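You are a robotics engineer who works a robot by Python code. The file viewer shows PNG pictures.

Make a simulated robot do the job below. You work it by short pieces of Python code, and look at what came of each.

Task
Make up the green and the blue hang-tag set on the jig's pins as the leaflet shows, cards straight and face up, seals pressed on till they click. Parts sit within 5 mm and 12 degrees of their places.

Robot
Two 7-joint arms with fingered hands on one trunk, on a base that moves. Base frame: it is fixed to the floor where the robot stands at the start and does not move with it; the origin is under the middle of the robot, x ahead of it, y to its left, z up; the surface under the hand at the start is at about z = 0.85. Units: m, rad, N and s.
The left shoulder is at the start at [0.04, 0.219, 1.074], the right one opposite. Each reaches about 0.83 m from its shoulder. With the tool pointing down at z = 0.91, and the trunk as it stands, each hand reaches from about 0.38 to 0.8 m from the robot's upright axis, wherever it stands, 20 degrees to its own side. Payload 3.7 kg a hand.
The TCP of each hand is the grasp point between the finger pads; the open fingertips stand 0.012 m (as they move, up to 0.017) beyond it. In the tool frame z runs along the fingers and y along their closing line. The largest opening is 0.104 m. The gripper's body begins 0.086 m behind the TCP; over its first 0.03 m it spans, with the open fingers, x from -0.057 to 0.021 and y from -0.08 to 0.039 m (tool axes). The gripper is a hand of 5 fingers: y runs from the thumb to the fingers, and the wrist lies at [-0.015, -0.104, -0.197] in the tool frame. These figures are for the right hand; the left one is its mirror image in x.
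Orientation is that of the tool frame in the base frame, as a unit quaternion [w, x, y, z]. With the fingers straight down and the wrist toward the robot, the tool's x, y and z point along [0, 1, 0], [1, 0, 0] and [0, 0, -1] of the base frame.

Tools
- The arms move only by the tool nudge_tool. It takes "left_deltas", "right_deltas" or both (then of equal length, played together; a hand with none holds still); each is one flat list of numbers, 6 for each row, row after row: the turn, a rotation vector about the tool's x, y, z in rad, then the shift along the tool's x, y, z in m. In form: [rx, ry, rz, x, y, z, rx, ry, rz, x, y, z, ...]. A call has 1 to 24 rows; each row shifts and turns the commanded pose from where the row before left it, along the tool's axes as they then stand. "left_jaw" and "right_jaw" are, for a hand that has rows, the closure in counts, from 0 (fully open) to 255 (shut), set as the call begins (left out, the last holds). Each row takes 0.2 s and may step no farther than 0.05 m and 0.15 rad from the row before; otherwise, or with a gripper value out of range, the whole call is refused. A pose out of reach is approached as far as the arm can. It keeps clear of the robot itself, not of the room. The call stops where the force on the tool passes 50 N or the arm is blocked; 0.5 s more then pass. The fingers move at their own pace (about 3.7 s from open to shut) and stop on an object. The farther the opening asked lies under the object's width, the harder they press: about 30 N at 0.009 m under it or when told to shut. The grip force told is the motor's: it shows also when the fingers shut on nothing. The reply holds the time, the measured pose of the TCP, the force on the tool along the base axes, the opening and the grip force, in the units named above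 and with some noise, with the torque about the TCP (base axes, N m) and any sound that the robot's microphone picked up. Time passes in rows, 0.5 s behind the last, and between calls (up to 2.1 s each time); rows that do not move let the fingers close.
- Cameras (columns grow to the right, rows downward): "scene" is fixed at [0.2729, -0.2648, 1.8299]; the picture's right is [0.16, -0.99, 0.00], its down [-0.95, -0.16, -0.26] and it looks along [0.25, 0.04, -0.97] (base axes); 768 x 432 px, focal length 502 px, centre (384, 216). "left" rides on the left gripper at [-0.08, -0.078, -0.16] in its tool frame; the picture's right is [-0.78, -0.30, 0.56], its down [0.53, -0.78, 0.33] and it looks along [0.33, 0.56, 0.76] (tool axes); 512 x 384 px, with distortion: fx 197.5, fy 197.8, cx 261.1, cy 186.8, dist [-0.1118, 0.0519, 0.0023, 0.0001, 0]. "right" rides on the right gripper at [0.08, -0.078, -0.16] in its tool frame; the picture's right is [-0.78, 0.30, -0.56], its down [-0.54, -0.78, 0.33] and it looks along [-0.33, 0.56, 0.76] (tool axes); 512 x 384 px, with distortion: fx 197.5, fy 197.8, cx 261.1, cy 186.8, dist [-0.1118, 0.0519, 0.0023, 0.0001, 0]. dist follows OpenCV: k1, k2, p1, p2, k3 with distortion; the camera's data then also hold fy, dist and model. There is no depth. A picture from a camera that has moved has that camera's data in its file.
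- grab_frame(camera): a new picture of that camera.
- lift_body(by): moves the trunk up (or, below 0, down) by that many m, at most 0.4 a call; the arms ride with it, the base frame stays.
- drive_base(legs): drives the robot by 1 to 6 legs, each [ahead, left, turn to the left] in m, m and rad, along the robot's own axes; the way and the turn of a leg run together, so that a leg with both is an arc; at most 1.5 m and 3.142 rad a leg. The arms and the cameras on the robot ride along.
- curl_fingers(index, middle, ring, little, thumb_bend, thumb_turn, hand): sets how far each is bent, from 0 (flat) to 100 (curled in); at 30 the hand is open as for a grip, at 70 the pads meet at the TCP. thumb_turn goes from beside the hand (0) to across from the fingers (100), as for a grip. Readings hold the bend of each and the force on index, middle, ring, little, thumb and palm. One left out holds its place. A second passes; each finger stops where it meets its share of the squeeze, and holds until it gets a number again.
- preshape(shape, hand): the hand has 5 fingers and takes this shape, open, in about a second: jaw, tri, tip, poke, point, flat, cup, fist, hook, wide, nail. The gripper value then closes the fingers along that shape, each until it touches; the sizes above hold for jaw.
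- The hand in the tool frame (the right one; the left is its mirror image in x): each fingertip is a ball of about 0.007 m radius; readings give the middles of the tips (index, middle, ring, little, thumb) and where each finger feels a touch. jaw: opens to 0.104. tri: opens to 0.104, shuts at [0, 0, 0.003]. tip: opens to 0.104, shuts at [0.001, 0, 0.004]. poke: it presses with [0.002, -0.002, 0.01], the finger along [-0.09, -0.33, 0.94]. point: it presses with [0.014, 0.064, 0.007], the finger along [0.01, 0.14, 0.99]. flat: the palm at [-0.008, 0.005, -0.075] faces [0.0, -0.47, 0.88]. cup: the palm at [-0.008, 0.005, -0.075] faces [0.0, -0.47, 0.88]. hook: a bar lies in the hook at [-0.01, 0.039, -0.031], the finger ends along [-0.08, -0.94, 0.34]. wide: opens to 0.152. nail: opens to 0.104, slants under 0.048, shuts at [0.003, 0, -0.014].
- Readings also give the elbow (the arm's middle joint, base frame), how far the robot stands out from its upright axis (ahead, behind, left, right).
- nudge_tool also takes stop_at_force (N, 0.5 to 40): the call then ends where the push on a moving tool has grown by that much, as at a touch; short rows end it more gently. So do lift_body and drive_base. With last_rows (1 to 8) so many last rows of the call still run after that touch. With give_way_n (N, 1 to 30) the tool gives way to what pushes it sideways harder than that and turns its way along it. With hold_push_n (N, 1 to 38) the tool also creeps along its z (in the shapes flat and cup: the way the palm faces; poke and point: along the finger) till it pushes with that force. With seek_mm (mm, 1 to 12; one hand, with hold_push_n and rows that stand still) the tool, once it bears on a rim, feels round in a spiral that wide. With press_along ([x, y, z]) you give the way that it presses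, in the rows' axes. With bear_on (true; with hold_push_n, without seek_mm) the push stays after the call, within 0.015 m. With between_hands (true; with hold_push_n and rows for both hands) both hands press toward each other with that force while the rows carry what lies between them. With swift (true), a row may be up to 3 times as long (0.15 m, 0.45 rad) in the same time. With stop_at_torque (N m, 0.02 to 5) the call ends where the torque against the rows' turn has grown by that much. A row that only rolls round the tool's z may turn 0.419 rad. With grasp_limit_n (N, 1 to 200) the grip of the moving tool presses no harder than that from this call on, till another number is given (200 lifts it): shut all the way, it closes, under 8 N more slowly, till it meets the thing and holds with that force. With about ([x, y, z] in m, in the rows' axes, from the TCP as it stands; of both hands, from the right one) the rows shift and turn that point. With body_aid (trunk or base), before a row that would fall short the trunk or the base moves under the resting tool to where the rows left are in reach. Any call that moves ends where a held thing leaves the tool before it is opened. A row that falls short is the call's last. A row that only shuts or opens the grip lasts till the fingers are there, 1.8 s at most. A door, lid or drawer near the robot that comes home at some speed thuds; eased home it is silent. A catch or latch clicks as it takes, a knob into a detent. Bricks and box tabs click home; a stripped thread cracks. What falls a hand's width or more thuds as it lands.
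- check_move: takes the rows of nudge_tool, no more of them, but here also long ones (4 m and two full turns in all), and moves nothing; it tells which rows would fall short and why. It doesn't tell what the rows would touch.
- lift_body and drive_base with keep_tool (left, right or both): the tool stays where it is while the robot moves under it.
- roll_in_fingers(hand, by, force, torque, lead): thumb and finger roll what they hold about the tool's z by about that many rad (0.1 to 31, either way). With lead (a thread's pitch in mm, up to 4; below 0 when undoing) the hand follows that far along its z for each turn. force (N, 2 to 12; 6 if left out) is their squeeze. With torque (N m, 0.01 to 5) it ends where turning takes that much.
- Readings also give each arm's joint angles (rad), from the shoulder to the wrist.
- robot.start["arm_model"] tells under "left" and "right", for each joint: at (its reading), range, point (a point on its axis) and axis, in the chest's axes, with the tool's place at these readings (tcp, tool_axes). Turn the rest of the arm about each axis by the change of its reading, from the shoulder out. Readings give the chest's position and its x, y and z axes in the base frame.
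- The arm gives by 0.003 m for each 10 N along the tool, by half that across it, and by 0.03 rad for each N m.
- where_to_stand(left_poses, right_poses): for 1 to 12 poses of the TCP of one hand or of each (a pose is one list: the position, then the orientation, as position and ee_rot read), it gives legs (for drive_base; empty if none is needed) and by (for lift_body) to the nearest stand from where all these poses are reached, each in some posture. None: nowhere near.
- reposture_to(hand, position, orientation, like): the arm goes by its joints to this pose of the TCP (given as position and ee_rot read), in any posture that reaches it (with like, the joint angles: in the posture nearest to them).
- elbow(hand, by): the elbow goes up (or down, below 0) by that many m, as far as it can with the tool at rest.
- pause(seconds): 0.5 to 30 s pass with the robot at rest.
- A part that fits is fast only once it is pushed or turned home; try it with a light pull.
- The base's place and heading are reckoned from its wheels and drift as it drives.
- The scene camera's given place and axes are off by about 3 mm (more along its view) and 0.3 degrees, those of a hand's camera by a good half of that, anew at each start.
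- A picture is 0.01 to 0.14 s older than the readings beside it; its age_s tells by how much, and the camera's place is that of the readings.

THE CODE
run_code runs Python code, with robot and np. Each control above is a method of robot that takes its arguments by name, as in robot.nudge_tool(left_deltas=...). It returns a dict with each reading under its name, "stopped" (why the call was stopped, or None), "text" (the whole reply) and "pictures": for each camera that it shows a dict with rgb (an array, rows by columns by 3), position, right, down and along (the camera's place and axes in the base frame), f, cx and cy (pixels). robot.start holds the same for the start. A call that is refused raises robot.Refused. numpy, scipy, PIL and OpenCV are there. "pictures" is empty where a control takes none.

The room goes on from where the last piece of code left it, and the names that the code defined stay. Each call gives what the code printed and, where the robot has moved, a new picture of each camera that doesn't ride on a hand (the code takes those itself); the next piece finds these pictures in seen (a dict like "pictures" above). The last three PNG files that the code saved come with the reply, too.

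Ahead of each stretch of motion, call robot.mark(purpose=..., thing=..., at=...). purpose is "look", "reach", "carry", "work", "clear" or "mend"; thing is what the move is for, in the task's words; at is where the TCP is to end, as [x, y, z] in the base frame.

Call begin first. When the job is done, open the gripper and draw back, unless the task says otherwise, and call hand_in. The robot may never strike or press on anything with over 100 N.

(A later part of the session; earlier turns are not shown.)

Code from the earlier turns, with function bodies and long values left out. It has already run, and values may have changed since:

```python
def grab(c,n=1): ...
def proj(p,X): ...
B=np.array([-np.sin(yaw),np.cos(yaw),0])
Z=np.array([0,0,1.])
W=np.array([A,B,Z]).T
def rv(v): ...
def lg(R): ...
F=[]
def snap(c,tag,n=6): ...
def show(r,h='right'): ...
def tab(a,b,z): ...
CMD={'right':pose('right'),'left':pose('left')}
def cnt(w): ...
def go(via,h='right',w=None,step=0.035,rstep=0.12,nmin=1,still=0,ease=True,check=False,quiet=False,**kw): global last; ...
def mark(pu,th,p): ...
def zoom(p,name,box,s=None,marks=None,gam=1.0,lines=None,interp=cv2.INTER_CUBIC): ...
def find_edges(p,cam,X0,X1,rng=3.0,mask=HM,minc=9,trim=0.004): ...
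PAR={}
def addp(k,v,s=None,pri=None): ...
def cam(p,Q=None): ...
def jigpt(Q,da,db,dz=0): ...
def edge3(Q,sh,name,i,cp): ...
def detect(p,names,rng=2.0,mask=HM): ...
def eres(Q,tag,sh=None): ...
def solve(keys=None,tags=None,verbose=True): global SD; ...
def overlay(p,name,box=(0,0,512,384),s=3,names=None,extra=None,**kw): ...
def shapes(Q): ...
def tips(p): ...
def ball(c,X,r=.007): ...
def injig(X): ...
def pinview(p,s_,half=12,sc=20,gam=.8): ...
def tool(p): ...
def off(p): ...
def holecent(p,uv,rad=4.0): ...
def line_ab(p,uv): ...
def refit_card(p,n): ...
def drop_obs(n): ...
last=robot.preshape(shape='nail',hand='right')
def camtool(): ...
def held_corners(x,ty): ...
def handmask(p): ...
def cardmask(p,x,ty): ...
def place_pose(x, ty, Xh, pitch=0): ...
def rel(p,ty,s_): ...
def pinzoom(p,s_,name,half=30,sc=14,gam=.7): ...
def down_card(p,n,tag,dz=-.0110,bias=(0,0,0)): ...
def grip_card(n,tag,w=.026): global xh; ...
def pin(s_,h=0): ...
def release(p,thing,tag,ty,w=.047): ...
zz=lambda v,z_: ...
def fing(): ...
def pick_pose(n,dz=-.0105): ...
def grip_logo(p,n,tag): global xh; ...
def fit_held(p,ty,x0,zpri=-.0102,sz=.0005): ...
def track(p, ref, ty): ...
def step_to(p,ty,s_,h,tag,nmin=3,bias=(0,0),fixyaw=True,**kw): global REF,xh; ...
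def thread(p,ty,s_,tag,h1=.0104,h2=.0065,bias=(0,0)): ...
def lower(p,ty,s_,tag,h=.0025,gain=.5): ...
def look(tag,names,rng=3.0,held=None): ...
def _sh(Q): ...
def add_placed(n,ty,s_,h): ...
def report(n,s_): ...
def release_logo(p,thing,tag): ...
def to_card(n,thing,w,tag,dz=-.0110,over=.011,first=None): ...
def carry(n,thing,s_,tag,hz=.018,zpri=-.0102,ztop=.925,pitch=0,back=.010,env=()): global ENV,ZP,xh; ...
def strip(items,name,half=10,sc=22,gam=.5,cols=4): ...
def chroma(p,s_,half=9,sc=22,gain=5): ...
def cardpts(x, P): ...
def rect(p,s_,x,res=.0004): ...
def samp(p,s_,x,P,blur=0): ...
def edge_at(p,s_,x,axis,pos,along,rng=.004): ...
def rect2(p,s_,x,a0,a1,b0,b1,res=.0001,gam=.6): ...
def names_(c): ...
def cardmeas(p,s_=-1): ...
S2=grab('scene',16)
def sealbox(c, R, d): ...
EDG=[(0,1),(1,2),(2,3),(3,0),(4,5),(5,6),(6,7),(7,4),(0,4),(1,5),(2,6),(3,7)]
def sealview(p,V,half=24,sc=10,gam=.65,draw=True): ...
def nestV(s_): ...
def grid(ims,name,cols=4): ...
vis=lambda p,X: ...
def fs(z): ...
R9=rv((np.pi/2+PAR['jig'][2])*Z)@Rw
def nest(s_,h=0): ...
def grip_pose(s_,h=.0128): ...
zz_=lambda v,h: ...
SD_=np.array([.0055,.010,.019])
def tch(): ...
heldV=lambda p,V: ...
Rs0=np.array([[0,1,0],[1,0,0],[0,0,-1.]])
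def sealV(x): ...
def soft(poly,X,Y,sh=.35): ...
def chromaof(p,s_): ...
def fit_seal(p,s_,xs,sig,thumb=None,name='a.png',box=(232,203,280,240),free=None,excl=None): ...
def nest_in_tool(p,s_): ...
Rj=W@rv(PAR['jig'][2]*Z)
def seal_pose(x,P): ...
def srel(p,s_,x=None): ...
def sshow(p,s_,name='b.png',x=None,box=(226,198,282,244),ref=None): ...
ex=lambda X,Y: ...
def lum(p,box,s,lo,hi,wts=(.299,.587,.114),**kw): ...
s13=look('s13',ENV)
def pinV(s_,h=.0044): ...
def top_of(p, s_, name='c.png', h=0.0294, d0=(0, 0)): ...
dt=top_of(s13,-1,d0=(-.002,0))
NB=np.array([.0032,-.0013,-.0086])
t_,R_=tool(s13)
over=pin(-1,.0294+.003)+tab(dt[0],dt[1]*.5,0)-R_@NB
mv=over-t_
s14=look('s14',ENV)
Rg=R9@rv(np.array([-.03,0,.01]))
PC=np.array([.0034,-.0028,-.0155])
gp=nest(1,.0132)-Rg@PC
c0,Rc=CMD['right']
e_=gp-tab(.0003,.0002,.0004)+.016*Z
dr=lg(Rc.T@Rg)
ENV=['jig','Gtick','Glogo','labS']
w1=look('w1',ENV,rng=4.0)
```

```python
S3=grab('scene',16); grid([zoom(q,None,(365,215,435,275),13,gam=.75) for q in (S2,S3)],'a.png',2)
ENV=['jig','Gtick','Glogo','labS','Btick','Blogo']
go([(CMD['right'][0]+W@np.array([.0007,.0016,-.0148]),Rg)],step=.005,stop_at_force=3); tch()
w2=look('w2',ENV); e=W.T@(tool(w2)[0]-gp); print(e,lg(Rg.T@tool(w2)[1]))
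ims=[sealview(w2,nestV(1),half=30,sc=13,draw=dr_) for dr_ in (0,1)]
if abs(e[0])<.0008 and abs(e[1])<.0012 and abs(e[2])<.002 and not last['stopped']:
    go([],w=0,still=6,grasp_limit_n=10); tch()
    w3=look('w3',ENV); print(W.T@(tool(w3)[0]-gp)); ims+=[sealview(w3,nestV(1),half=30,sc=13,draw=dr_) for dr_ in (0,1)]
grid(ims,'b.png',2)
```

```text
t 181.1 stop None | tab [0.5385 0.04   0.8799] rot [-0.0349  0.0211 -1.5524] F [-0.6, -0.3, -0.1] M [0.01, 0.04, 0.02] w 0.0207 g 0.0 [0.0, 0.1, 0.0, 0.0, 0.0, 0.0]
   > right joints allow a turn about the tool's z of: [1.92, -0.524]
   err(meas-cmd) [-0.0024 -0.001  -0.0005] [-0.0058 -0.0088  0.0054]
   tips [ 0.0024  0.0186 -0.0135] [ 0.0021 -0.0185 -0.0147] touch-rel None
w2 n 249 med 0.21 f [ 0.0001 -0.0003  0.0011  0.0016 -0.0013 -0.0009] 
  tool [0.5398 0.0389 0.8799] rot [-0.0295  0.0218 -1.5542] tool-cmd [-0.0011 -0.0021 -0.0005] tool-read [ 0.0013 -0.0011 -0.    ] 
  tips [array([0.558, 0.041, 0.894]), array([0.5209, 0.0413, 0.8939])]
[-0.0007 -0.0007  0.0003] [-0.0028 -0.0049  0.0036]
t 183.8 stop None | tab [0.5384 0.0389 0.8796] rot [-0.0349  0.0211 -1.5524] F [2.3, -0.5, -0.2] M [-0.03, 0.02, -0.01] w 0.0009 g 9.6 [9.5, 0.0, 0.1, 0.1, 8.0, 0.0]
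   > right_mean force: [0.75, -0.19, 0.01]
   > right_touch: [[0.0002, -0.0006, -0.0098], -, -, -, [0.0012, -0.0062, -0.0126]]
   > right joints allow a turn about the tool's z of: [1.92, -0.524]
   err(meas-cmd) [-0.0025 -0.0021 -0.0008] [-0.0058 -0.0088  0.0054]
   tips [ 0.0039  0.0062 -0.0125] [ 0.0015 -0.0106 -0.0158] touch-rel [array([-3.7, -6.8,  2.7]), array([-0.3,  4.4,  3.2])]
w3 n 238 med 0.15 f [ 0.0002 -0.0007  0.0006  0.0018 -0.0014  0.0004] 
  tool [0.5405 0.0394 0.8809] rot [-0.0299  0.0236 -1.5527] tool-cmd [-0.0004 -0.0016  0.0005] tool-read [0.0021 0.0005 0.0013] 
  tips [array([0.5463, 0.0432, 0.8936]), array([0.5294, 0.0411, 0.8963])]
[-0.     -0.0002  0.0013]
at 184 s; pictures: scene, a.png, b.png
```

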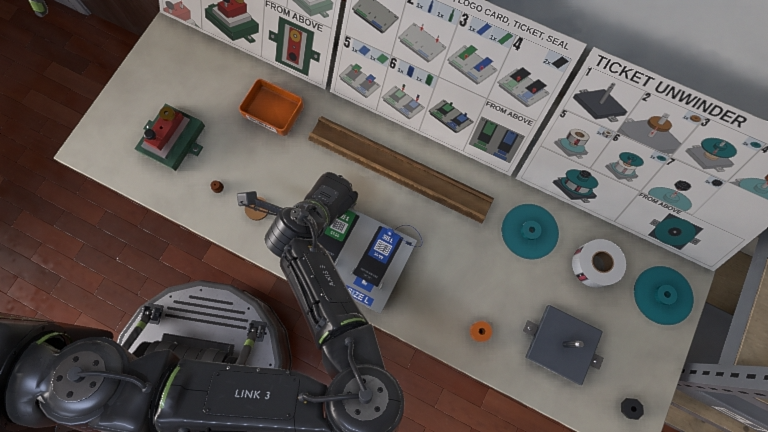

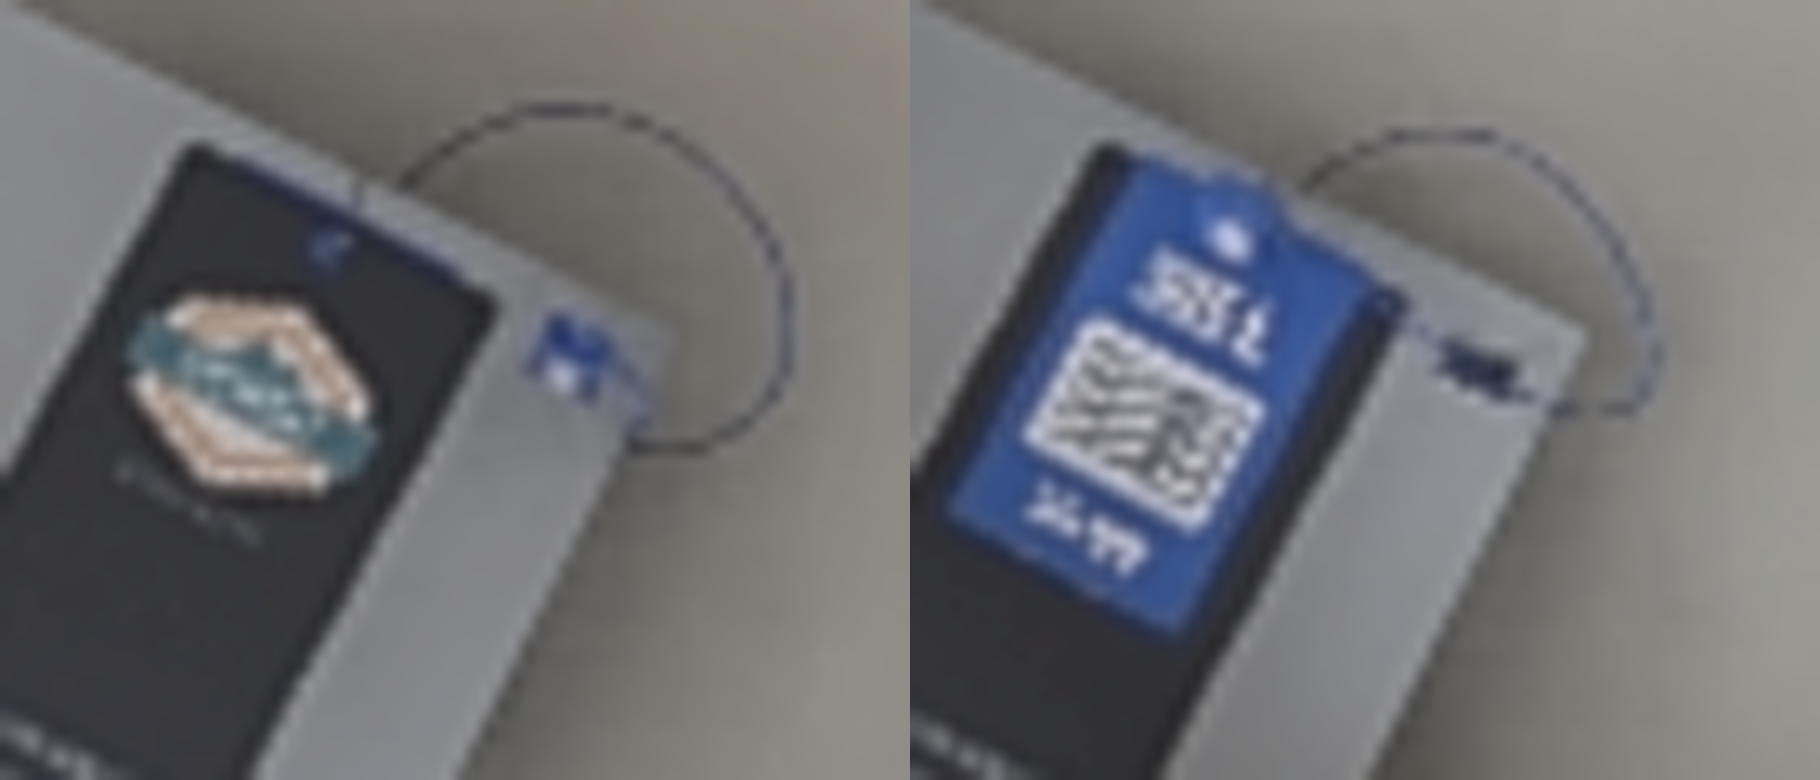

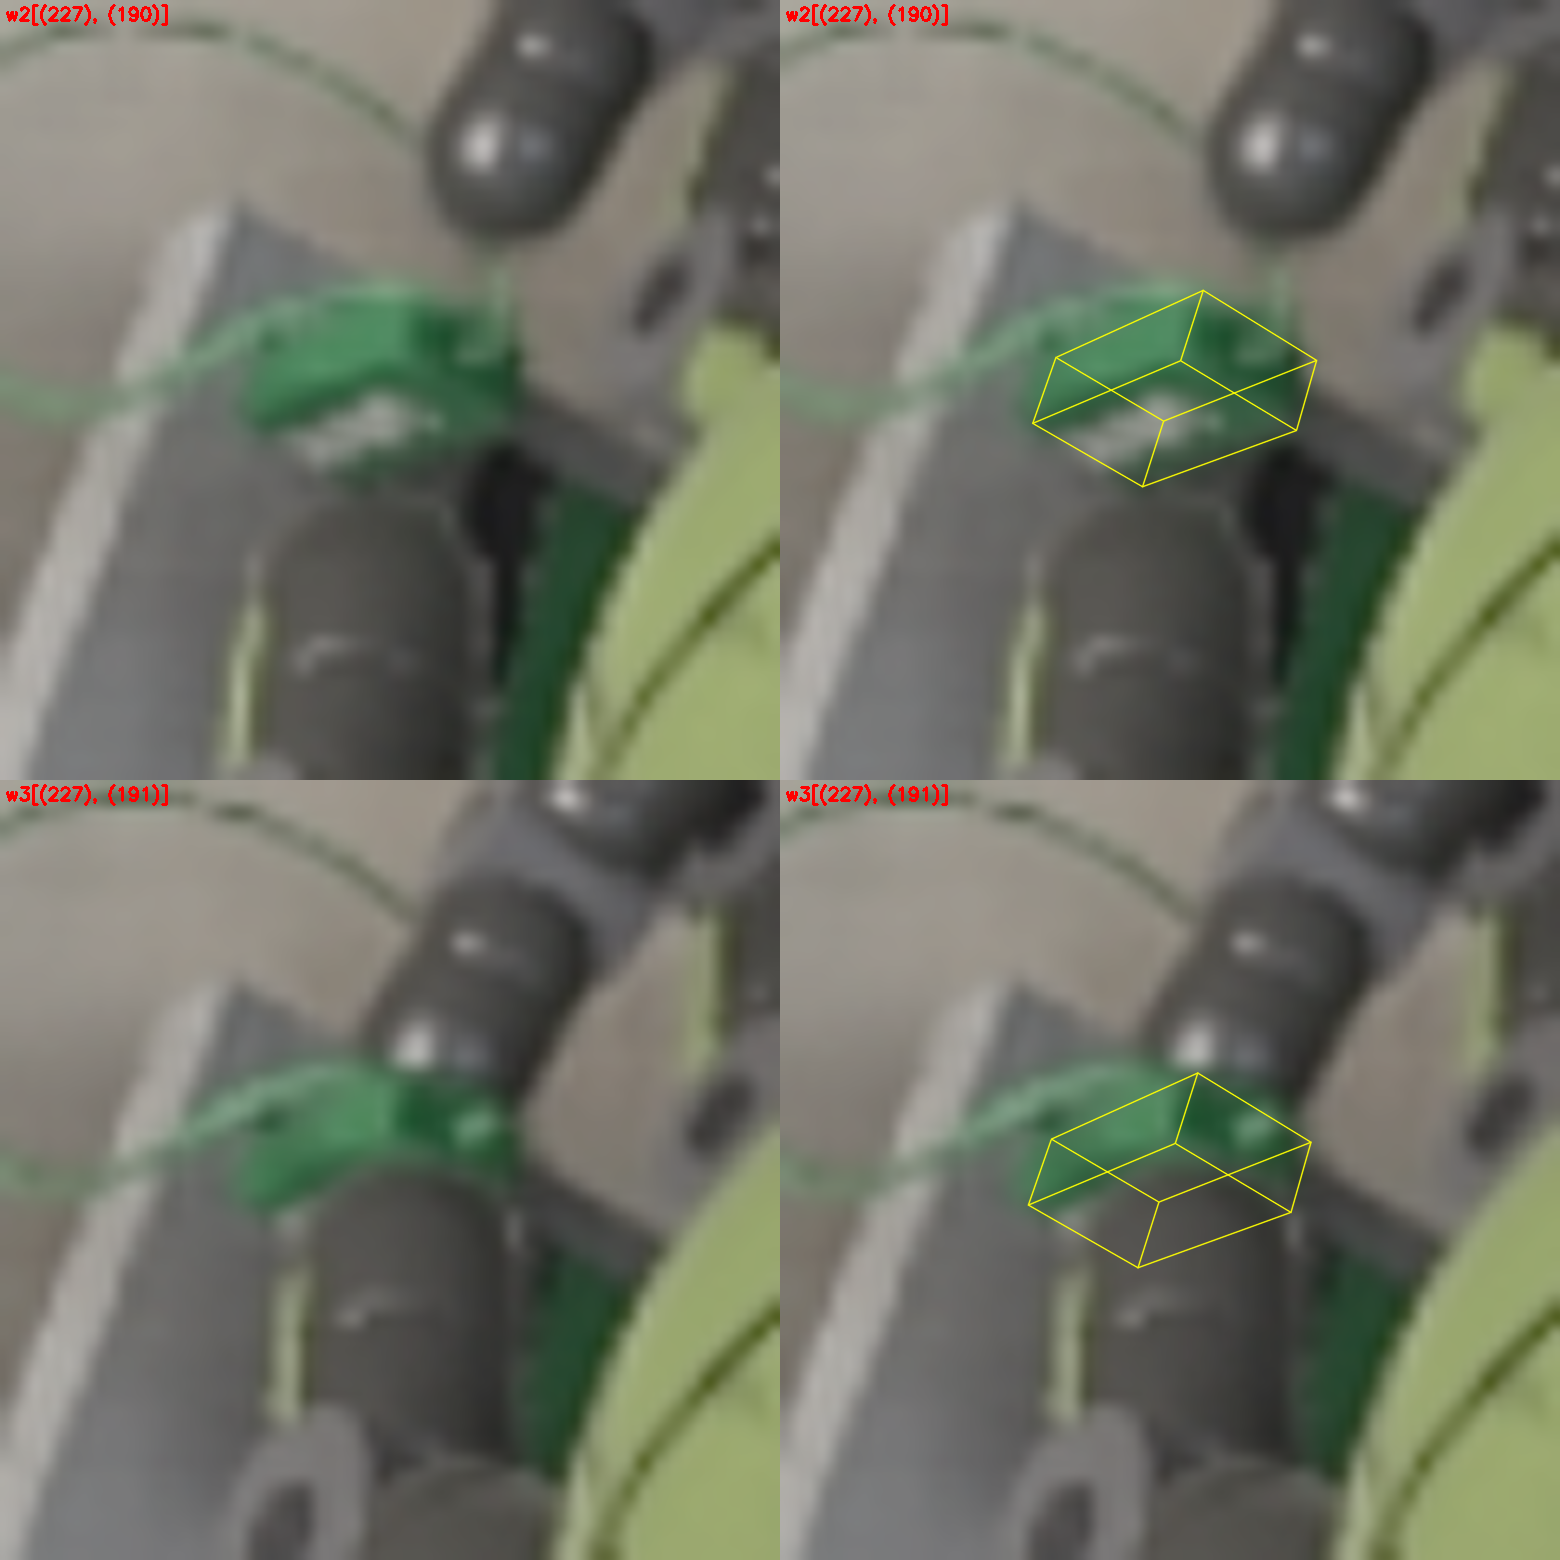

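```python
mark('carry','green seal',pin(1,.0132+.0104)-Rg@PC)
c0=CMD['right'][0]
go([(c0+W@np.array([.0002,0,.002]),Rg),(c0+W@np.array([.0002,0,.012]),Rg),(c0+W@np.array([.0002,-.003,.023]),Rg)],step=.005,stop_at_force=9); tch()
w4=look('w4',ENV); print(W.T@(tool(w4)[0]-gp)); w4['rgb']=grab('right',24)['rgb']
xg=nest_in_tool(w3,1); xg[6]=.025; print(xg)
u=proj(camtool(),sealV(xg)); bx=(228,204,274,240); un=proj(cam(w4),sealbox(nest(1),Rj,[.0062,.0112,.001])[:4])
grid([zoom(w4,None,bx,18,gam=.65),zoom(w4,None,bx,18,gam=.65,lines=[u[list(e)] for e in EDG],marks=un),lum(w4,bx,18,25,135),lum(w4,bx,18,25,135,lines=[u[list(e)] for e in EDG],marks=un)],'a.png',2)
```

```text
t 185.7 stop None | tab [0.5397 0.0365 0.9031] rot [-0.0349  0.0211 -1.5524] F [0.4, 0.0, 0.2] M [0.01, -0.02, -0.01] w 0.0008 g 9.6 [8.4, 0.0, 0.0, 0.1, 8.5, 0.0]
   > right_touch: [[0.0012, 0.0, -0.0095], -, -, -, [0.0008, -0.0059, -0.0122]]
   > right joints allow a turn about the tool's z of: [1.92, -3.84]
   err(meas-cmd) [-0.0014 -0.0015 -0.0003] [-0.0058 -0.0088  0.0054]
   tips [ 0.0039  0.0062 -0.0125] [ 0.0015 -0.0106 -0.0158] touch-rel [array([-2.7, -6.2,  3. ]), array([-0.7,  4.7,  3.6])]
w4 n 274 med 0.15 f [ 0.0008  0.0003  0.0006  0.0015 -0.0002  0.0006] 
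  tool [0.5409 0.0363 0.9035] rot [-0.0317  0.0243 -1.5542] tool-cmd [-0.0002 -0.0017  0.0001] tool-read [ 0.0012 -0.0002  0.0004] 
  tips [array([0.5467, 0.0401, 0.9162]), array([0.5298, 0.038 , 0.9189])]
[ 0.0004 -0.0033  0.0239]
[ 0.0035 -0.0026 -0.02    0.0341  0.004  -0.0152  0.025 ]
at 186 s; pictures: scene, a.png
```

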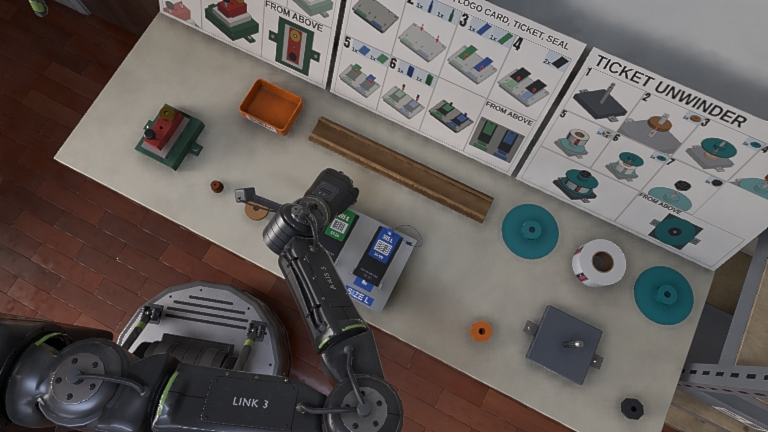

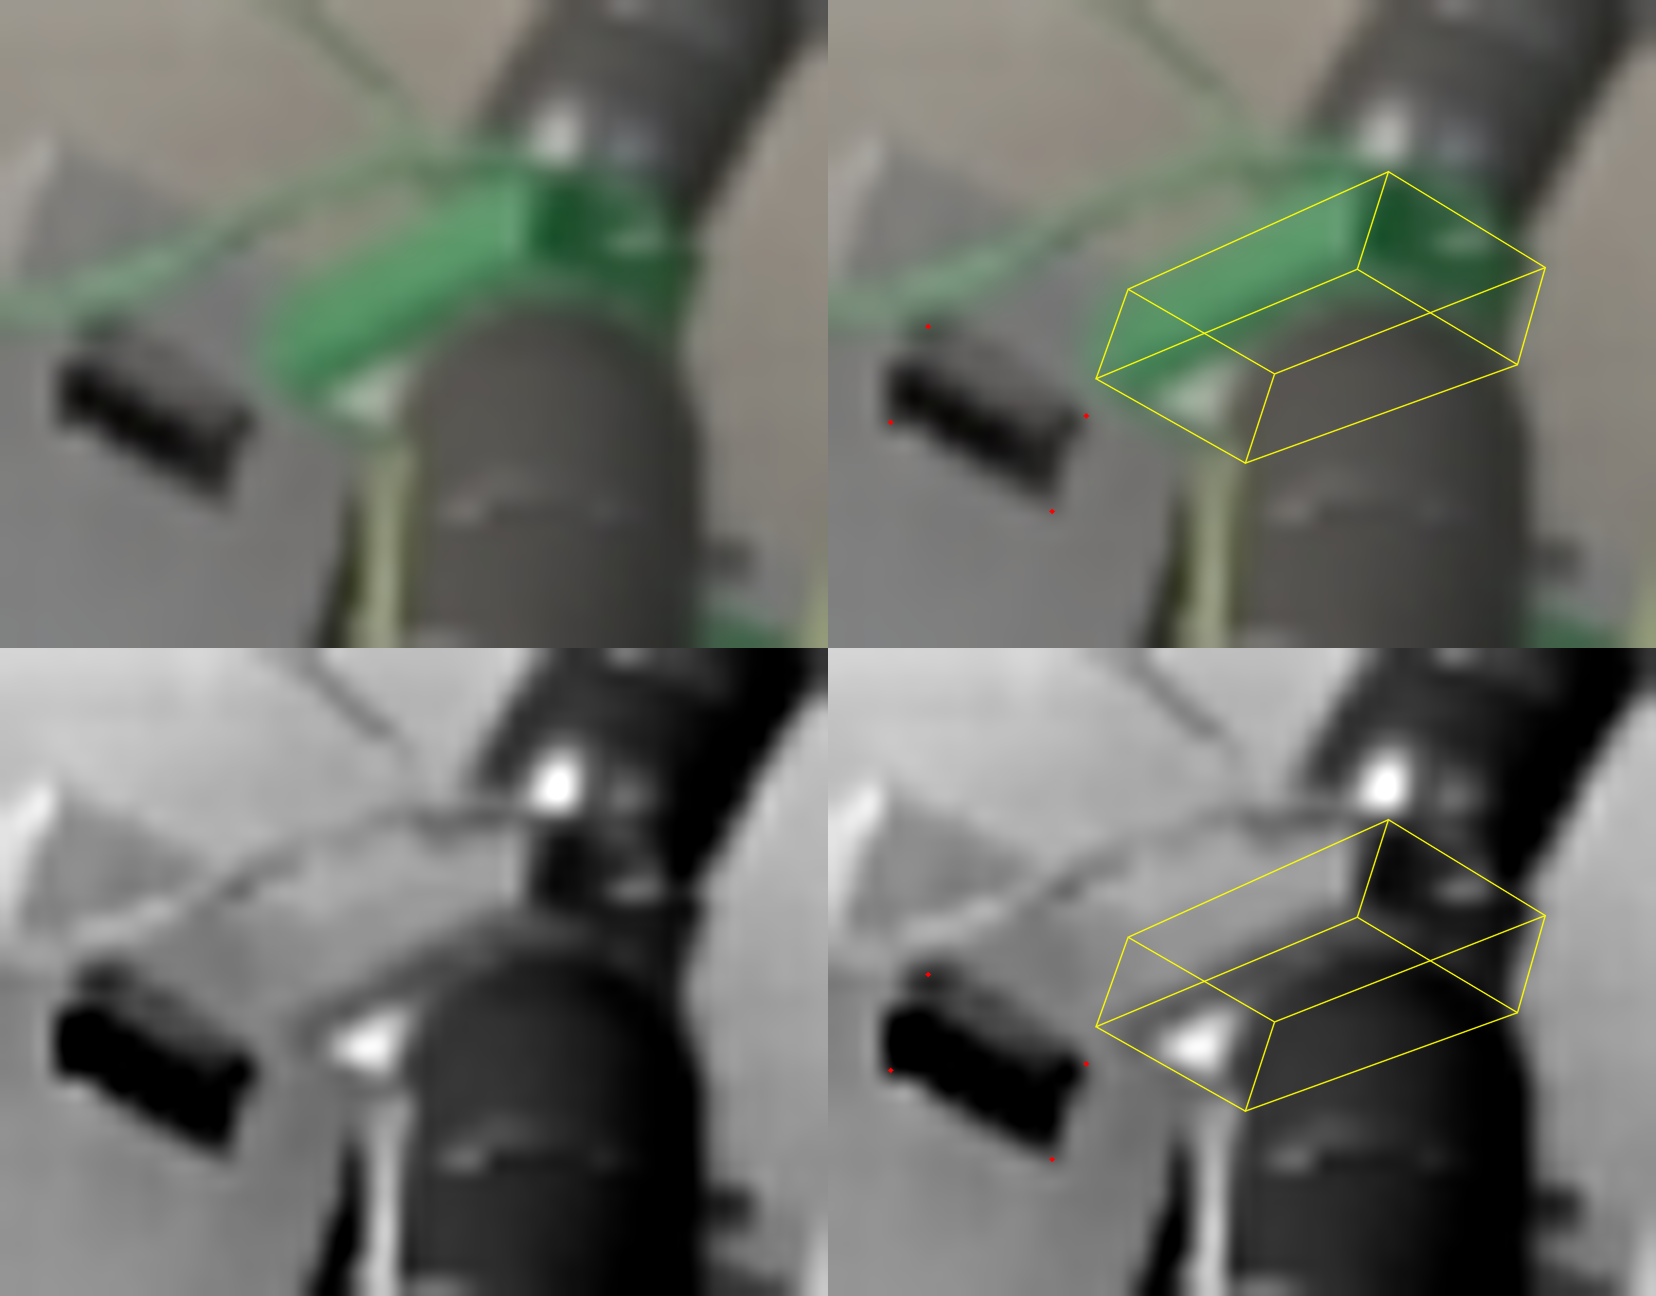

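```python
exc=lambda X,Y:(Y<np.maximum(213.9,219.3-.45*(X-241)))|((X<247)&(Y>229))|(Y>228.5)
xf=fit_seal(w4,1,xg,[.001,.001,.0005,.02,.01,.03,.0002],thumb=(258.4,229.2,8.4),name='c.png',excl=exc)
xs_=xg+.8*(xf-xg); xs_[5]=xg[5]; print(xs_,sealV(xs_)[:4].mean(0))
d=srel(w4,1); c0=CMD['right'][0]; mv=W@(np.array([-.0002,-.0002,.0134])-d)+tab(0,-.0008,-.0003)
go([(c0+.55*mv+.003*Z,Rg),(c0+mv,Rg)],step=.009); tch()
w5=look('w5',ENV); srel(w5,1); sshow(w5,1,ref=w4)
```

```text
w4 seal top [ 0.0048 -0.0013 -0.02  ] rot [ 0.1052 -0.0001 -0.2536] L 0.0249 bottom [ 0.0045 -0.0039  0.0048] px [247.1537 224.8263] rms 5.7 amp [ 52. 113.  47.  10.   4.]
[ 0.0046 -0.0016 -0.02    0.091   0.0007 -0.0152  0.0249] [ 0.0046 -0.0038  0.0048]
w4 bottom-pin mm [ 0.28 37.26 16.74] seal rot [-0.0036  0.0553  0.0014]
t 187.3 stop None | tab [ 0.539  -0.0024  0.9001] rot [-0.0349  0.0211 -1.5524] F [1.4, 0.1, 0.5] M [0.01, 0.05, -0.02] w 0.001 g 9.9 [8.7, 0.0, 0.0, 0.0, 8.8, 0.0]
   > right_touch: [[0.0018, 0.0008, -0.0107], -, -, -, [0.0018, -0.006, -0.0125]]
   > right joints allow a turn about the tool's z of: [2.094, -0.349]
   err(meas-cmd) [-0.0016 -0.0022  0.0004] [-0.0058 -0.0088  0.0054]
   tips [ 0.0037  0.0049 -0.0132] [ 0.003  -0.0124 -0.0152] touch-rel [array([-1.9, -4.1,  2.5]), array([-1.2,  6.4,  2.7])]
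w5 n 398 med 0.15 f [ 0.0007 -0.0015  0.0017  0.0023 -0.0007  0.0004] 
  tool [ 0.5408 -0.0014  0.8998] rot [-0.0319  0.0237 -1.555 ] tool-cmd [ 0.0002 -0.0011  0.0001] tool-read [ 0.0018  0.0011 -0.0003] 
  tips [array([0.5453, 0.0023, 0.9132]), array([0.5279, 0.0019, 0.9146])]
w5 bottom-pin mm [ 0.11 -0.4  13.09] seal rot [-0.0041  0.0556  0.0022]
at 187 s; pictures: scene, c.png, b.png
```

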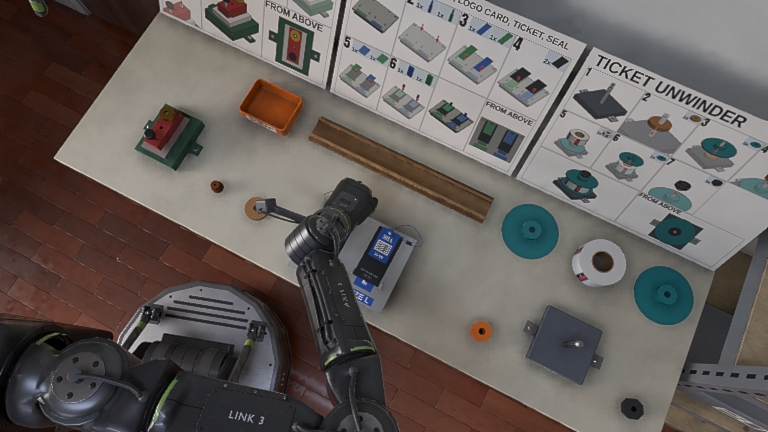

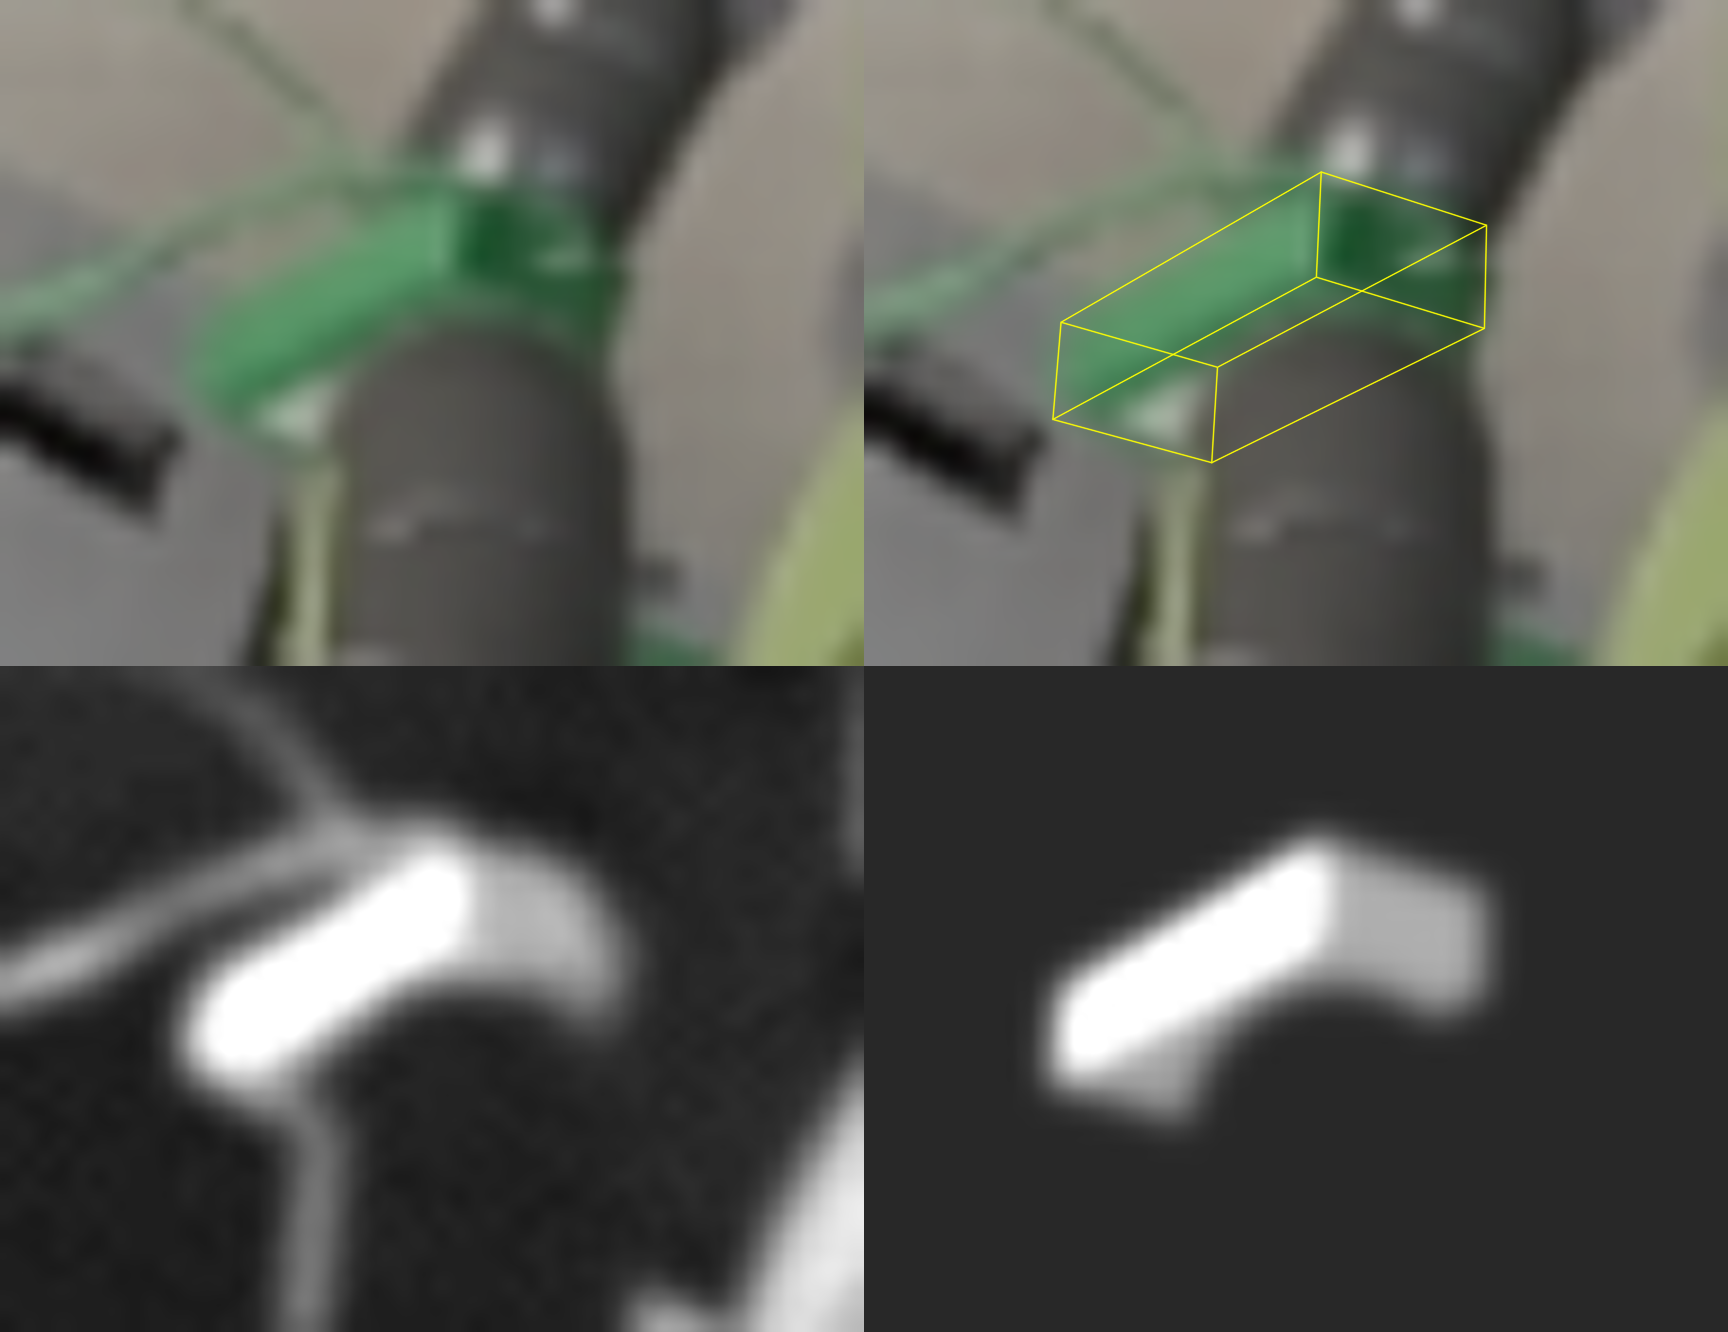

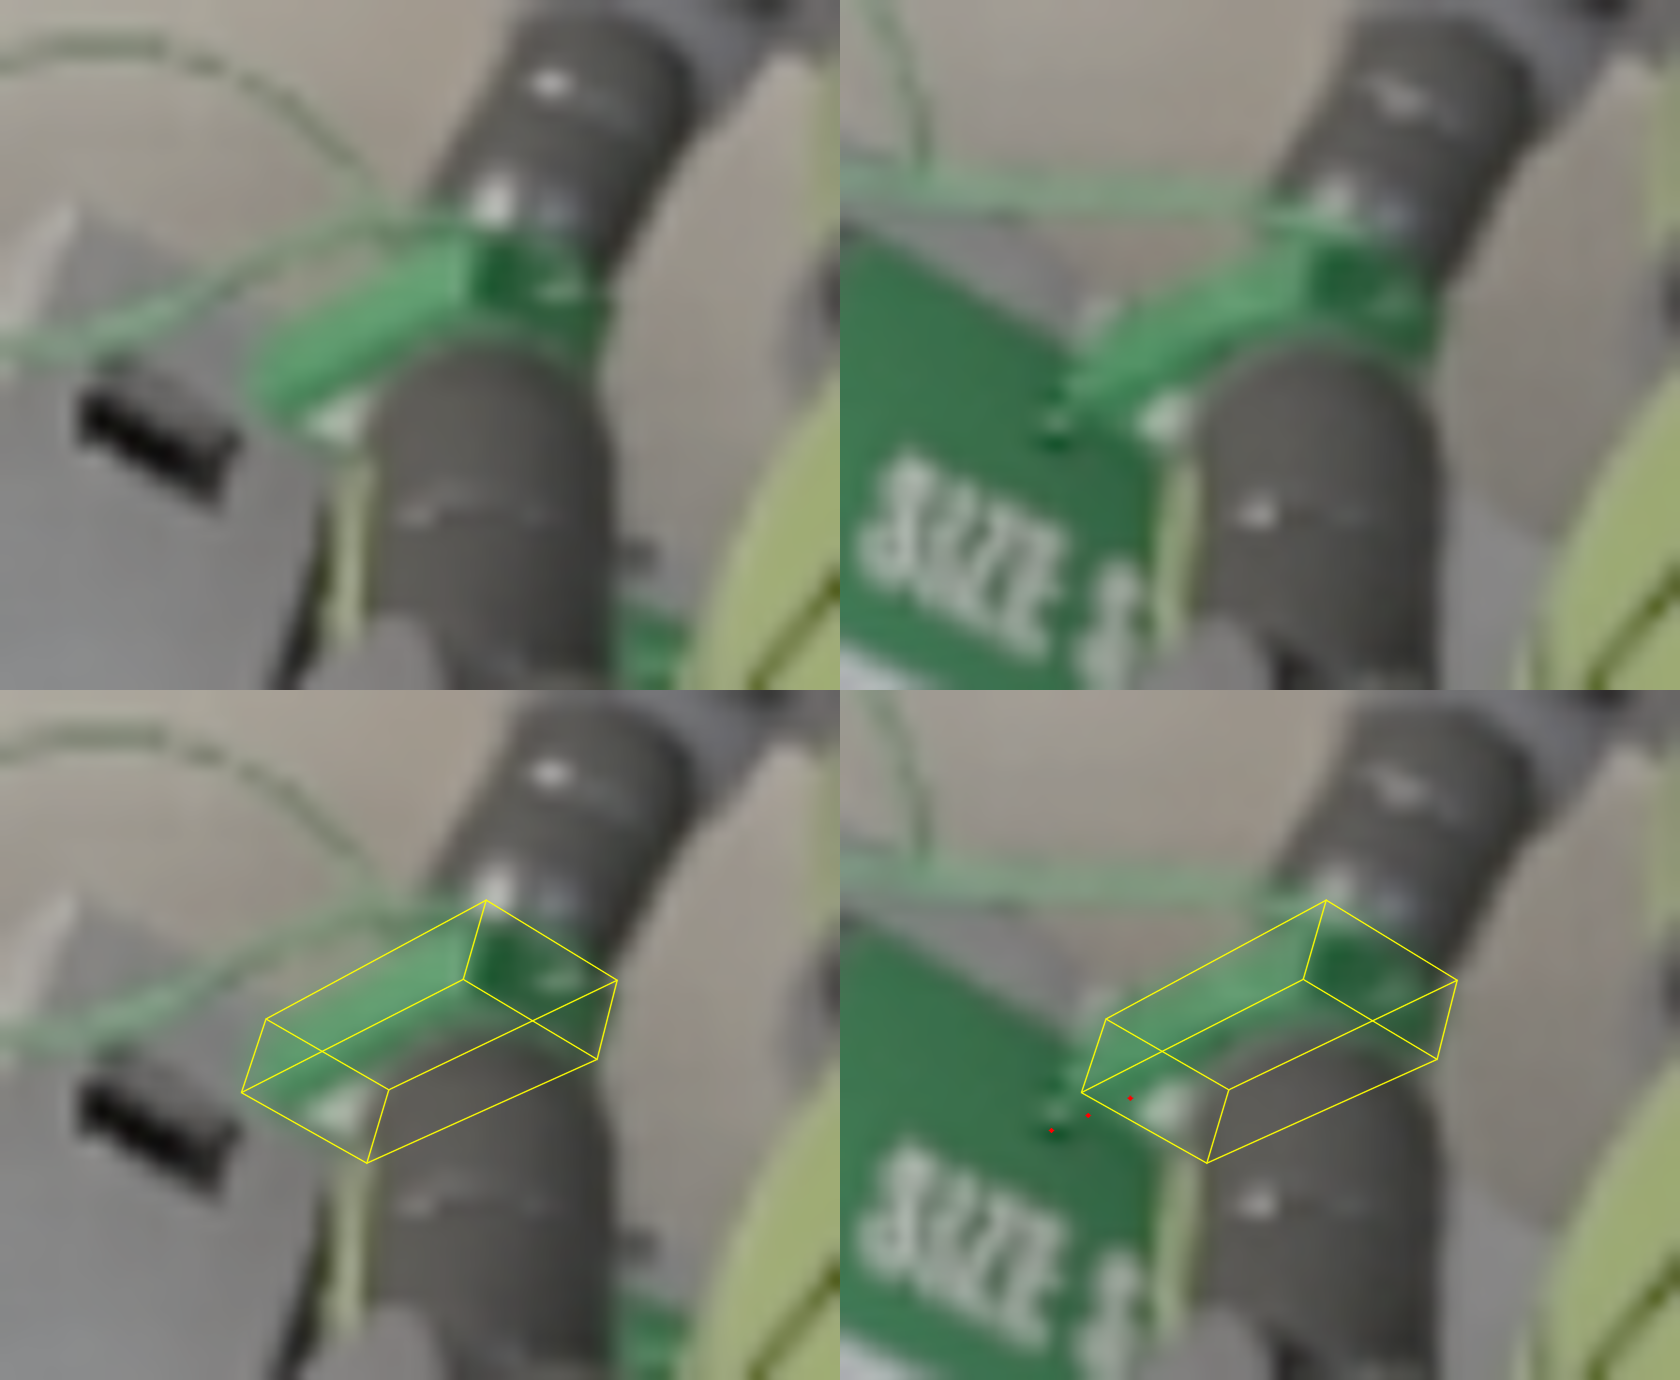

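```python
w5['rgb']=grab('right',30)['rgb']
xt=np.array([.0048,-.0028,-.0200,.075,.008,-.06,.025]); print(sealV(xt)[:4].mean(0))
u=proj(camtool(),sealV(xt)); bx=(233,207,271,234); mk=proj(cam(w5),[pin(1,h) for h in (0,.005,.0105)]); ln=[u[list(e)] for e in EDG]
grid([zoom(w5,None,bx,22,gam=.65),zoom(w5,None,bx,22,gam=.65,lines=ln,marks=mk),lum(w5,bx,22,15,125),lum(w5,bx,22,15,125,lines=ln,marks=mk),lum(w5,bx,22,-10,70,wts=(-.5,1,-.5)),lum(w5,bx,22,-10,70,wts=(-.5,1,-.5),lines=ln,marks=mk)],'a.png',2); srel(w5,1,xt)
```

```text
[ 0.0049 -0.0047  0.0049]
w5 bottom-pin mm [-0.72 -0.02 12.94] seal rot [0.0022 0.0396 0.0471]
at 187 s; pictures: a.png
```

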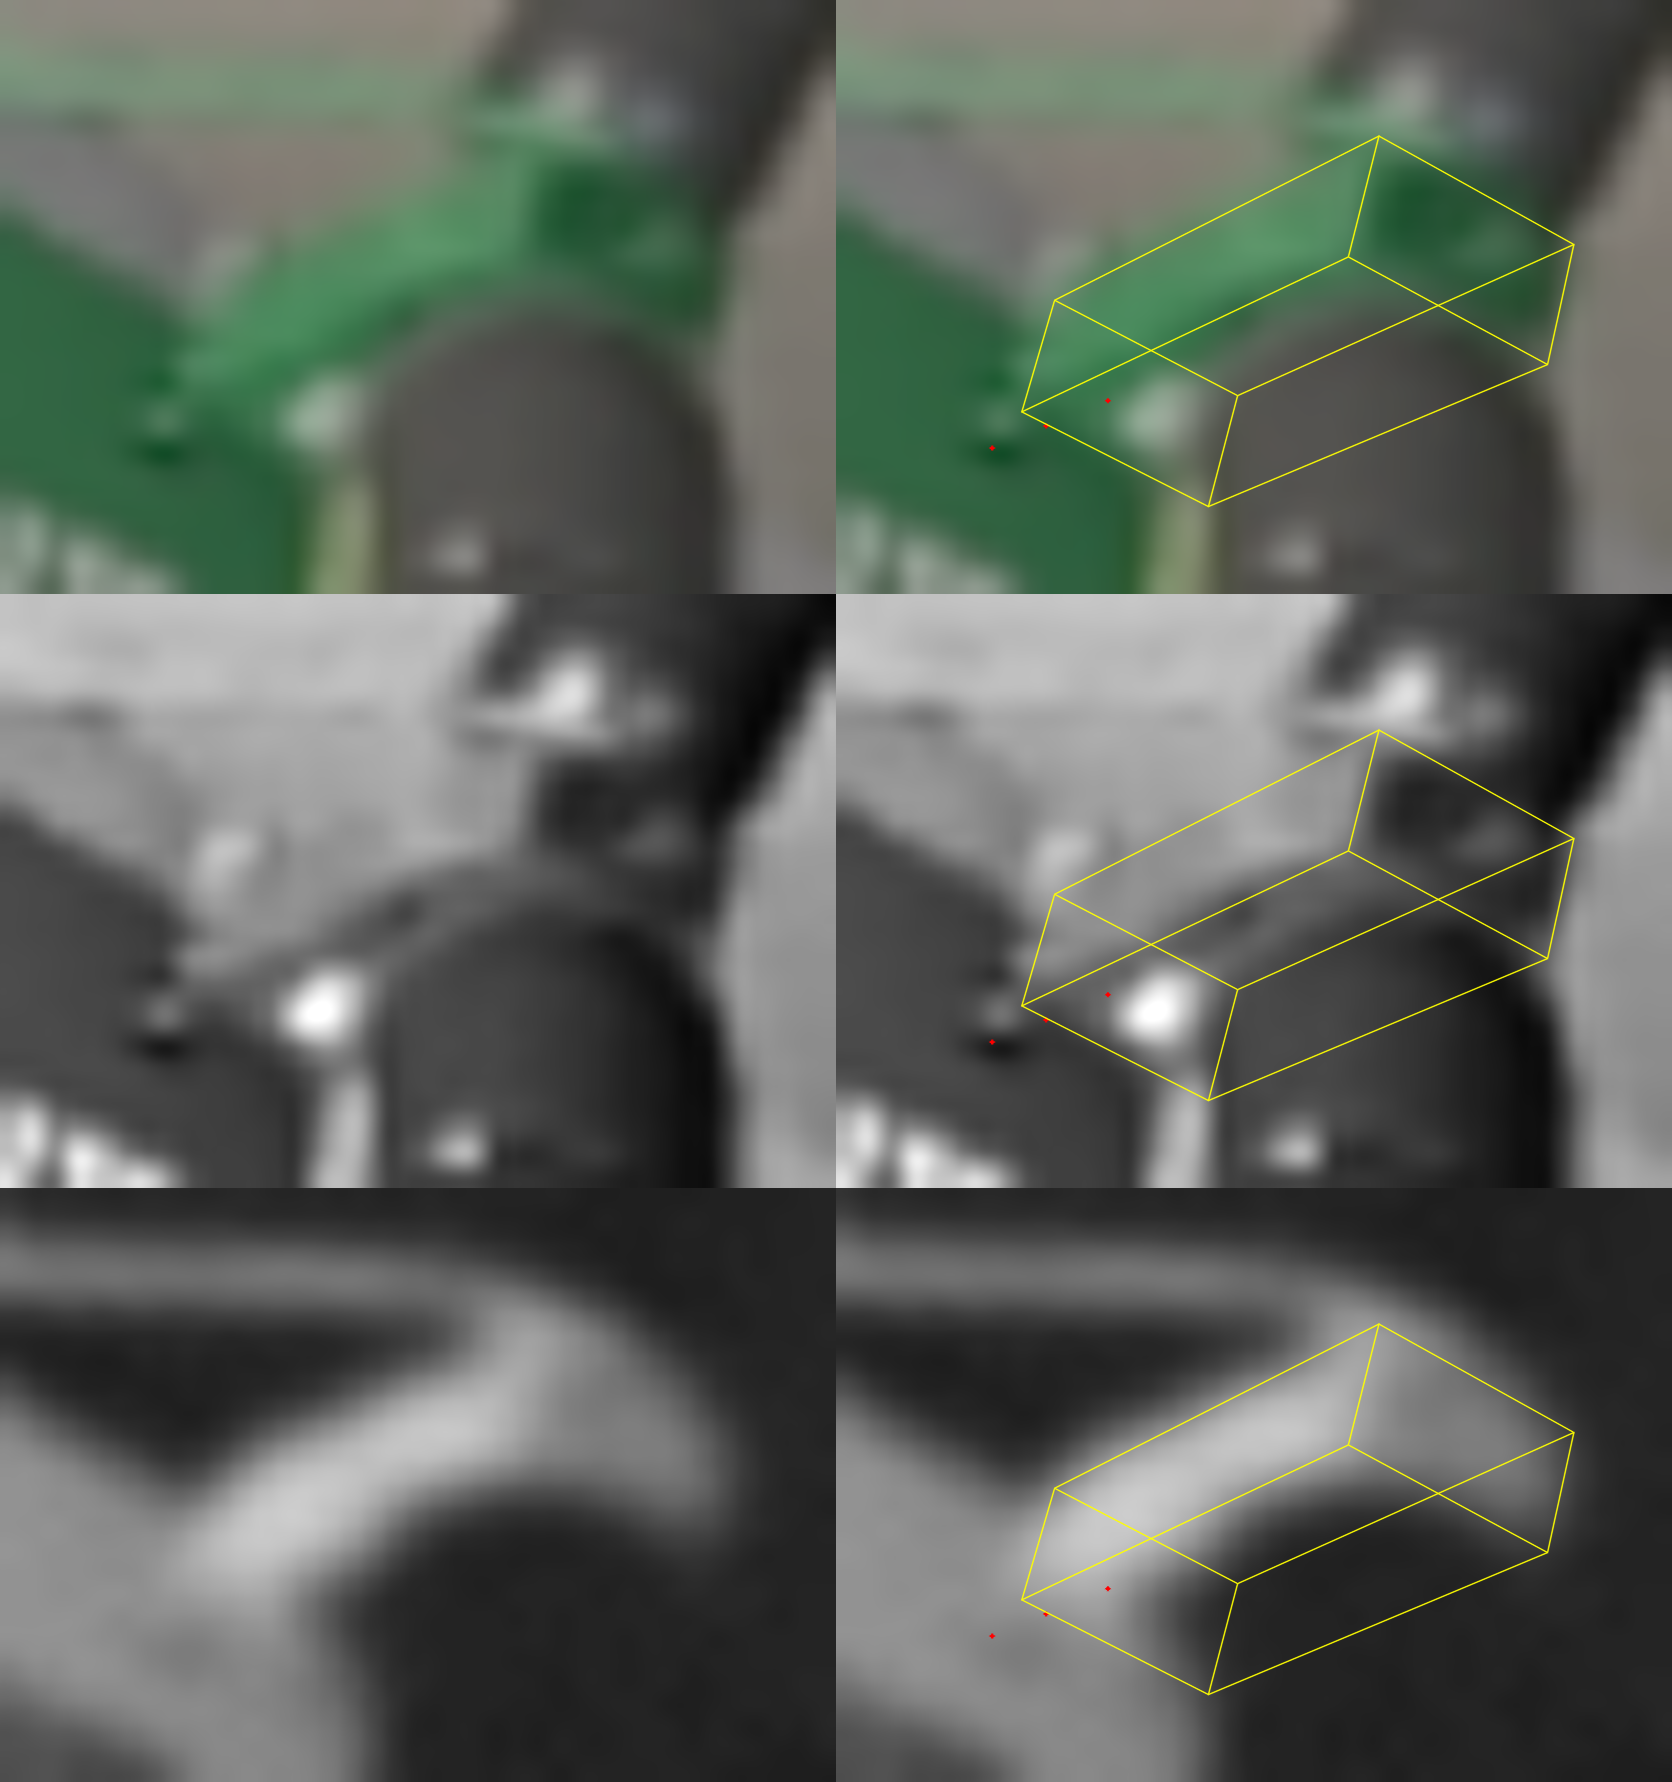

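```python
xs_=xt.copy(); xs_[3]=.068; xs_[6]=.0248
d=srel(w5,1); c0,Rc=CMD['right']; Rz_=rv(W@np.array([0,-.028,-.035])); arm=Rc@sealV(xs_)[:4].mean(0)
go([(c0+arm-Rz_@arm+W@(np.array([.0001,-.0001,.0121])-d),Rz_@Rc)],nmin=3,stop_at_force=2.5); tch()
w6=look('w6',ENV); d=srel(w6,1); sshow(w6,1,'a.png',ref=w5)
if np.hypot(d[0]-.0002,d[1])<.0007:
    c0,Rc=CMD['right']; mark('work','green seal',seal_pose(xs_,pin(1,.0044))[0])
    go([(c0-(d[2]-.007)*Z,Rc)],step=.001,ease=False,stop_at_force=2.5); tch()
    w7=look('w7',ENV); srel(w7,1); sshow(w7,1,ref=w6)
```

```text
w5 bottom-pin mm [-0.54 -0.02 13.14] seal rot [0.0022 0.0326 0.0471]
t 188.1 stop None | tab [ 0.5392 -0.0019  0.8987] rot [-0.047   0.043  -1.5277] F [-0.2, 0.6, 0.4] M [0.04, -0.05, 0.0] w 0.001 g 9.9 [8.6, 0.0, 0.1, 0.1, 8.8, 0.0]
   > right_touch: [[0.0016, 0.0005, -0.0109], -, -, -, [0.0006, -0.0062, -0.0123]]
   > right joints allow a turn about the tool's z of: [2.094, -0.524]
   err(meas-cmd) [-0.0017 -0.0014 -0.0001] [ 0.0003 -0.002  -0.0051]
   tips [ 0.0037  0.0049 -0.0132] [ 0.003  -0.0124 -0.0152] touch-rel [array([-2.1, -4.4,  2.3]), array([-2.4,  6.2,  2.9])]
w6 n 389 med 0.14 f [ 0.0009  0.0001  0.0015  0.0007 -0.0006 -0.0002] 
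  tool [ 0.5403 -0.0027  0.8992] rot [-0.0468  0.046  -1.5296] tool-cmd [-0.0006 -0.0022  0.0004] tool-read [ 0.0011 -0.0008  0.0005] 
  tips [array([0.5446, 0.0008, 0.9127]), array([0.5272, 0.0008, 0.9137])]
w6 bottom-pin mm [-0.71 -1.22 12.47] seal rot [0.007  0.0085 0.0223]
at 188 s; pictures: scene, a.png
```

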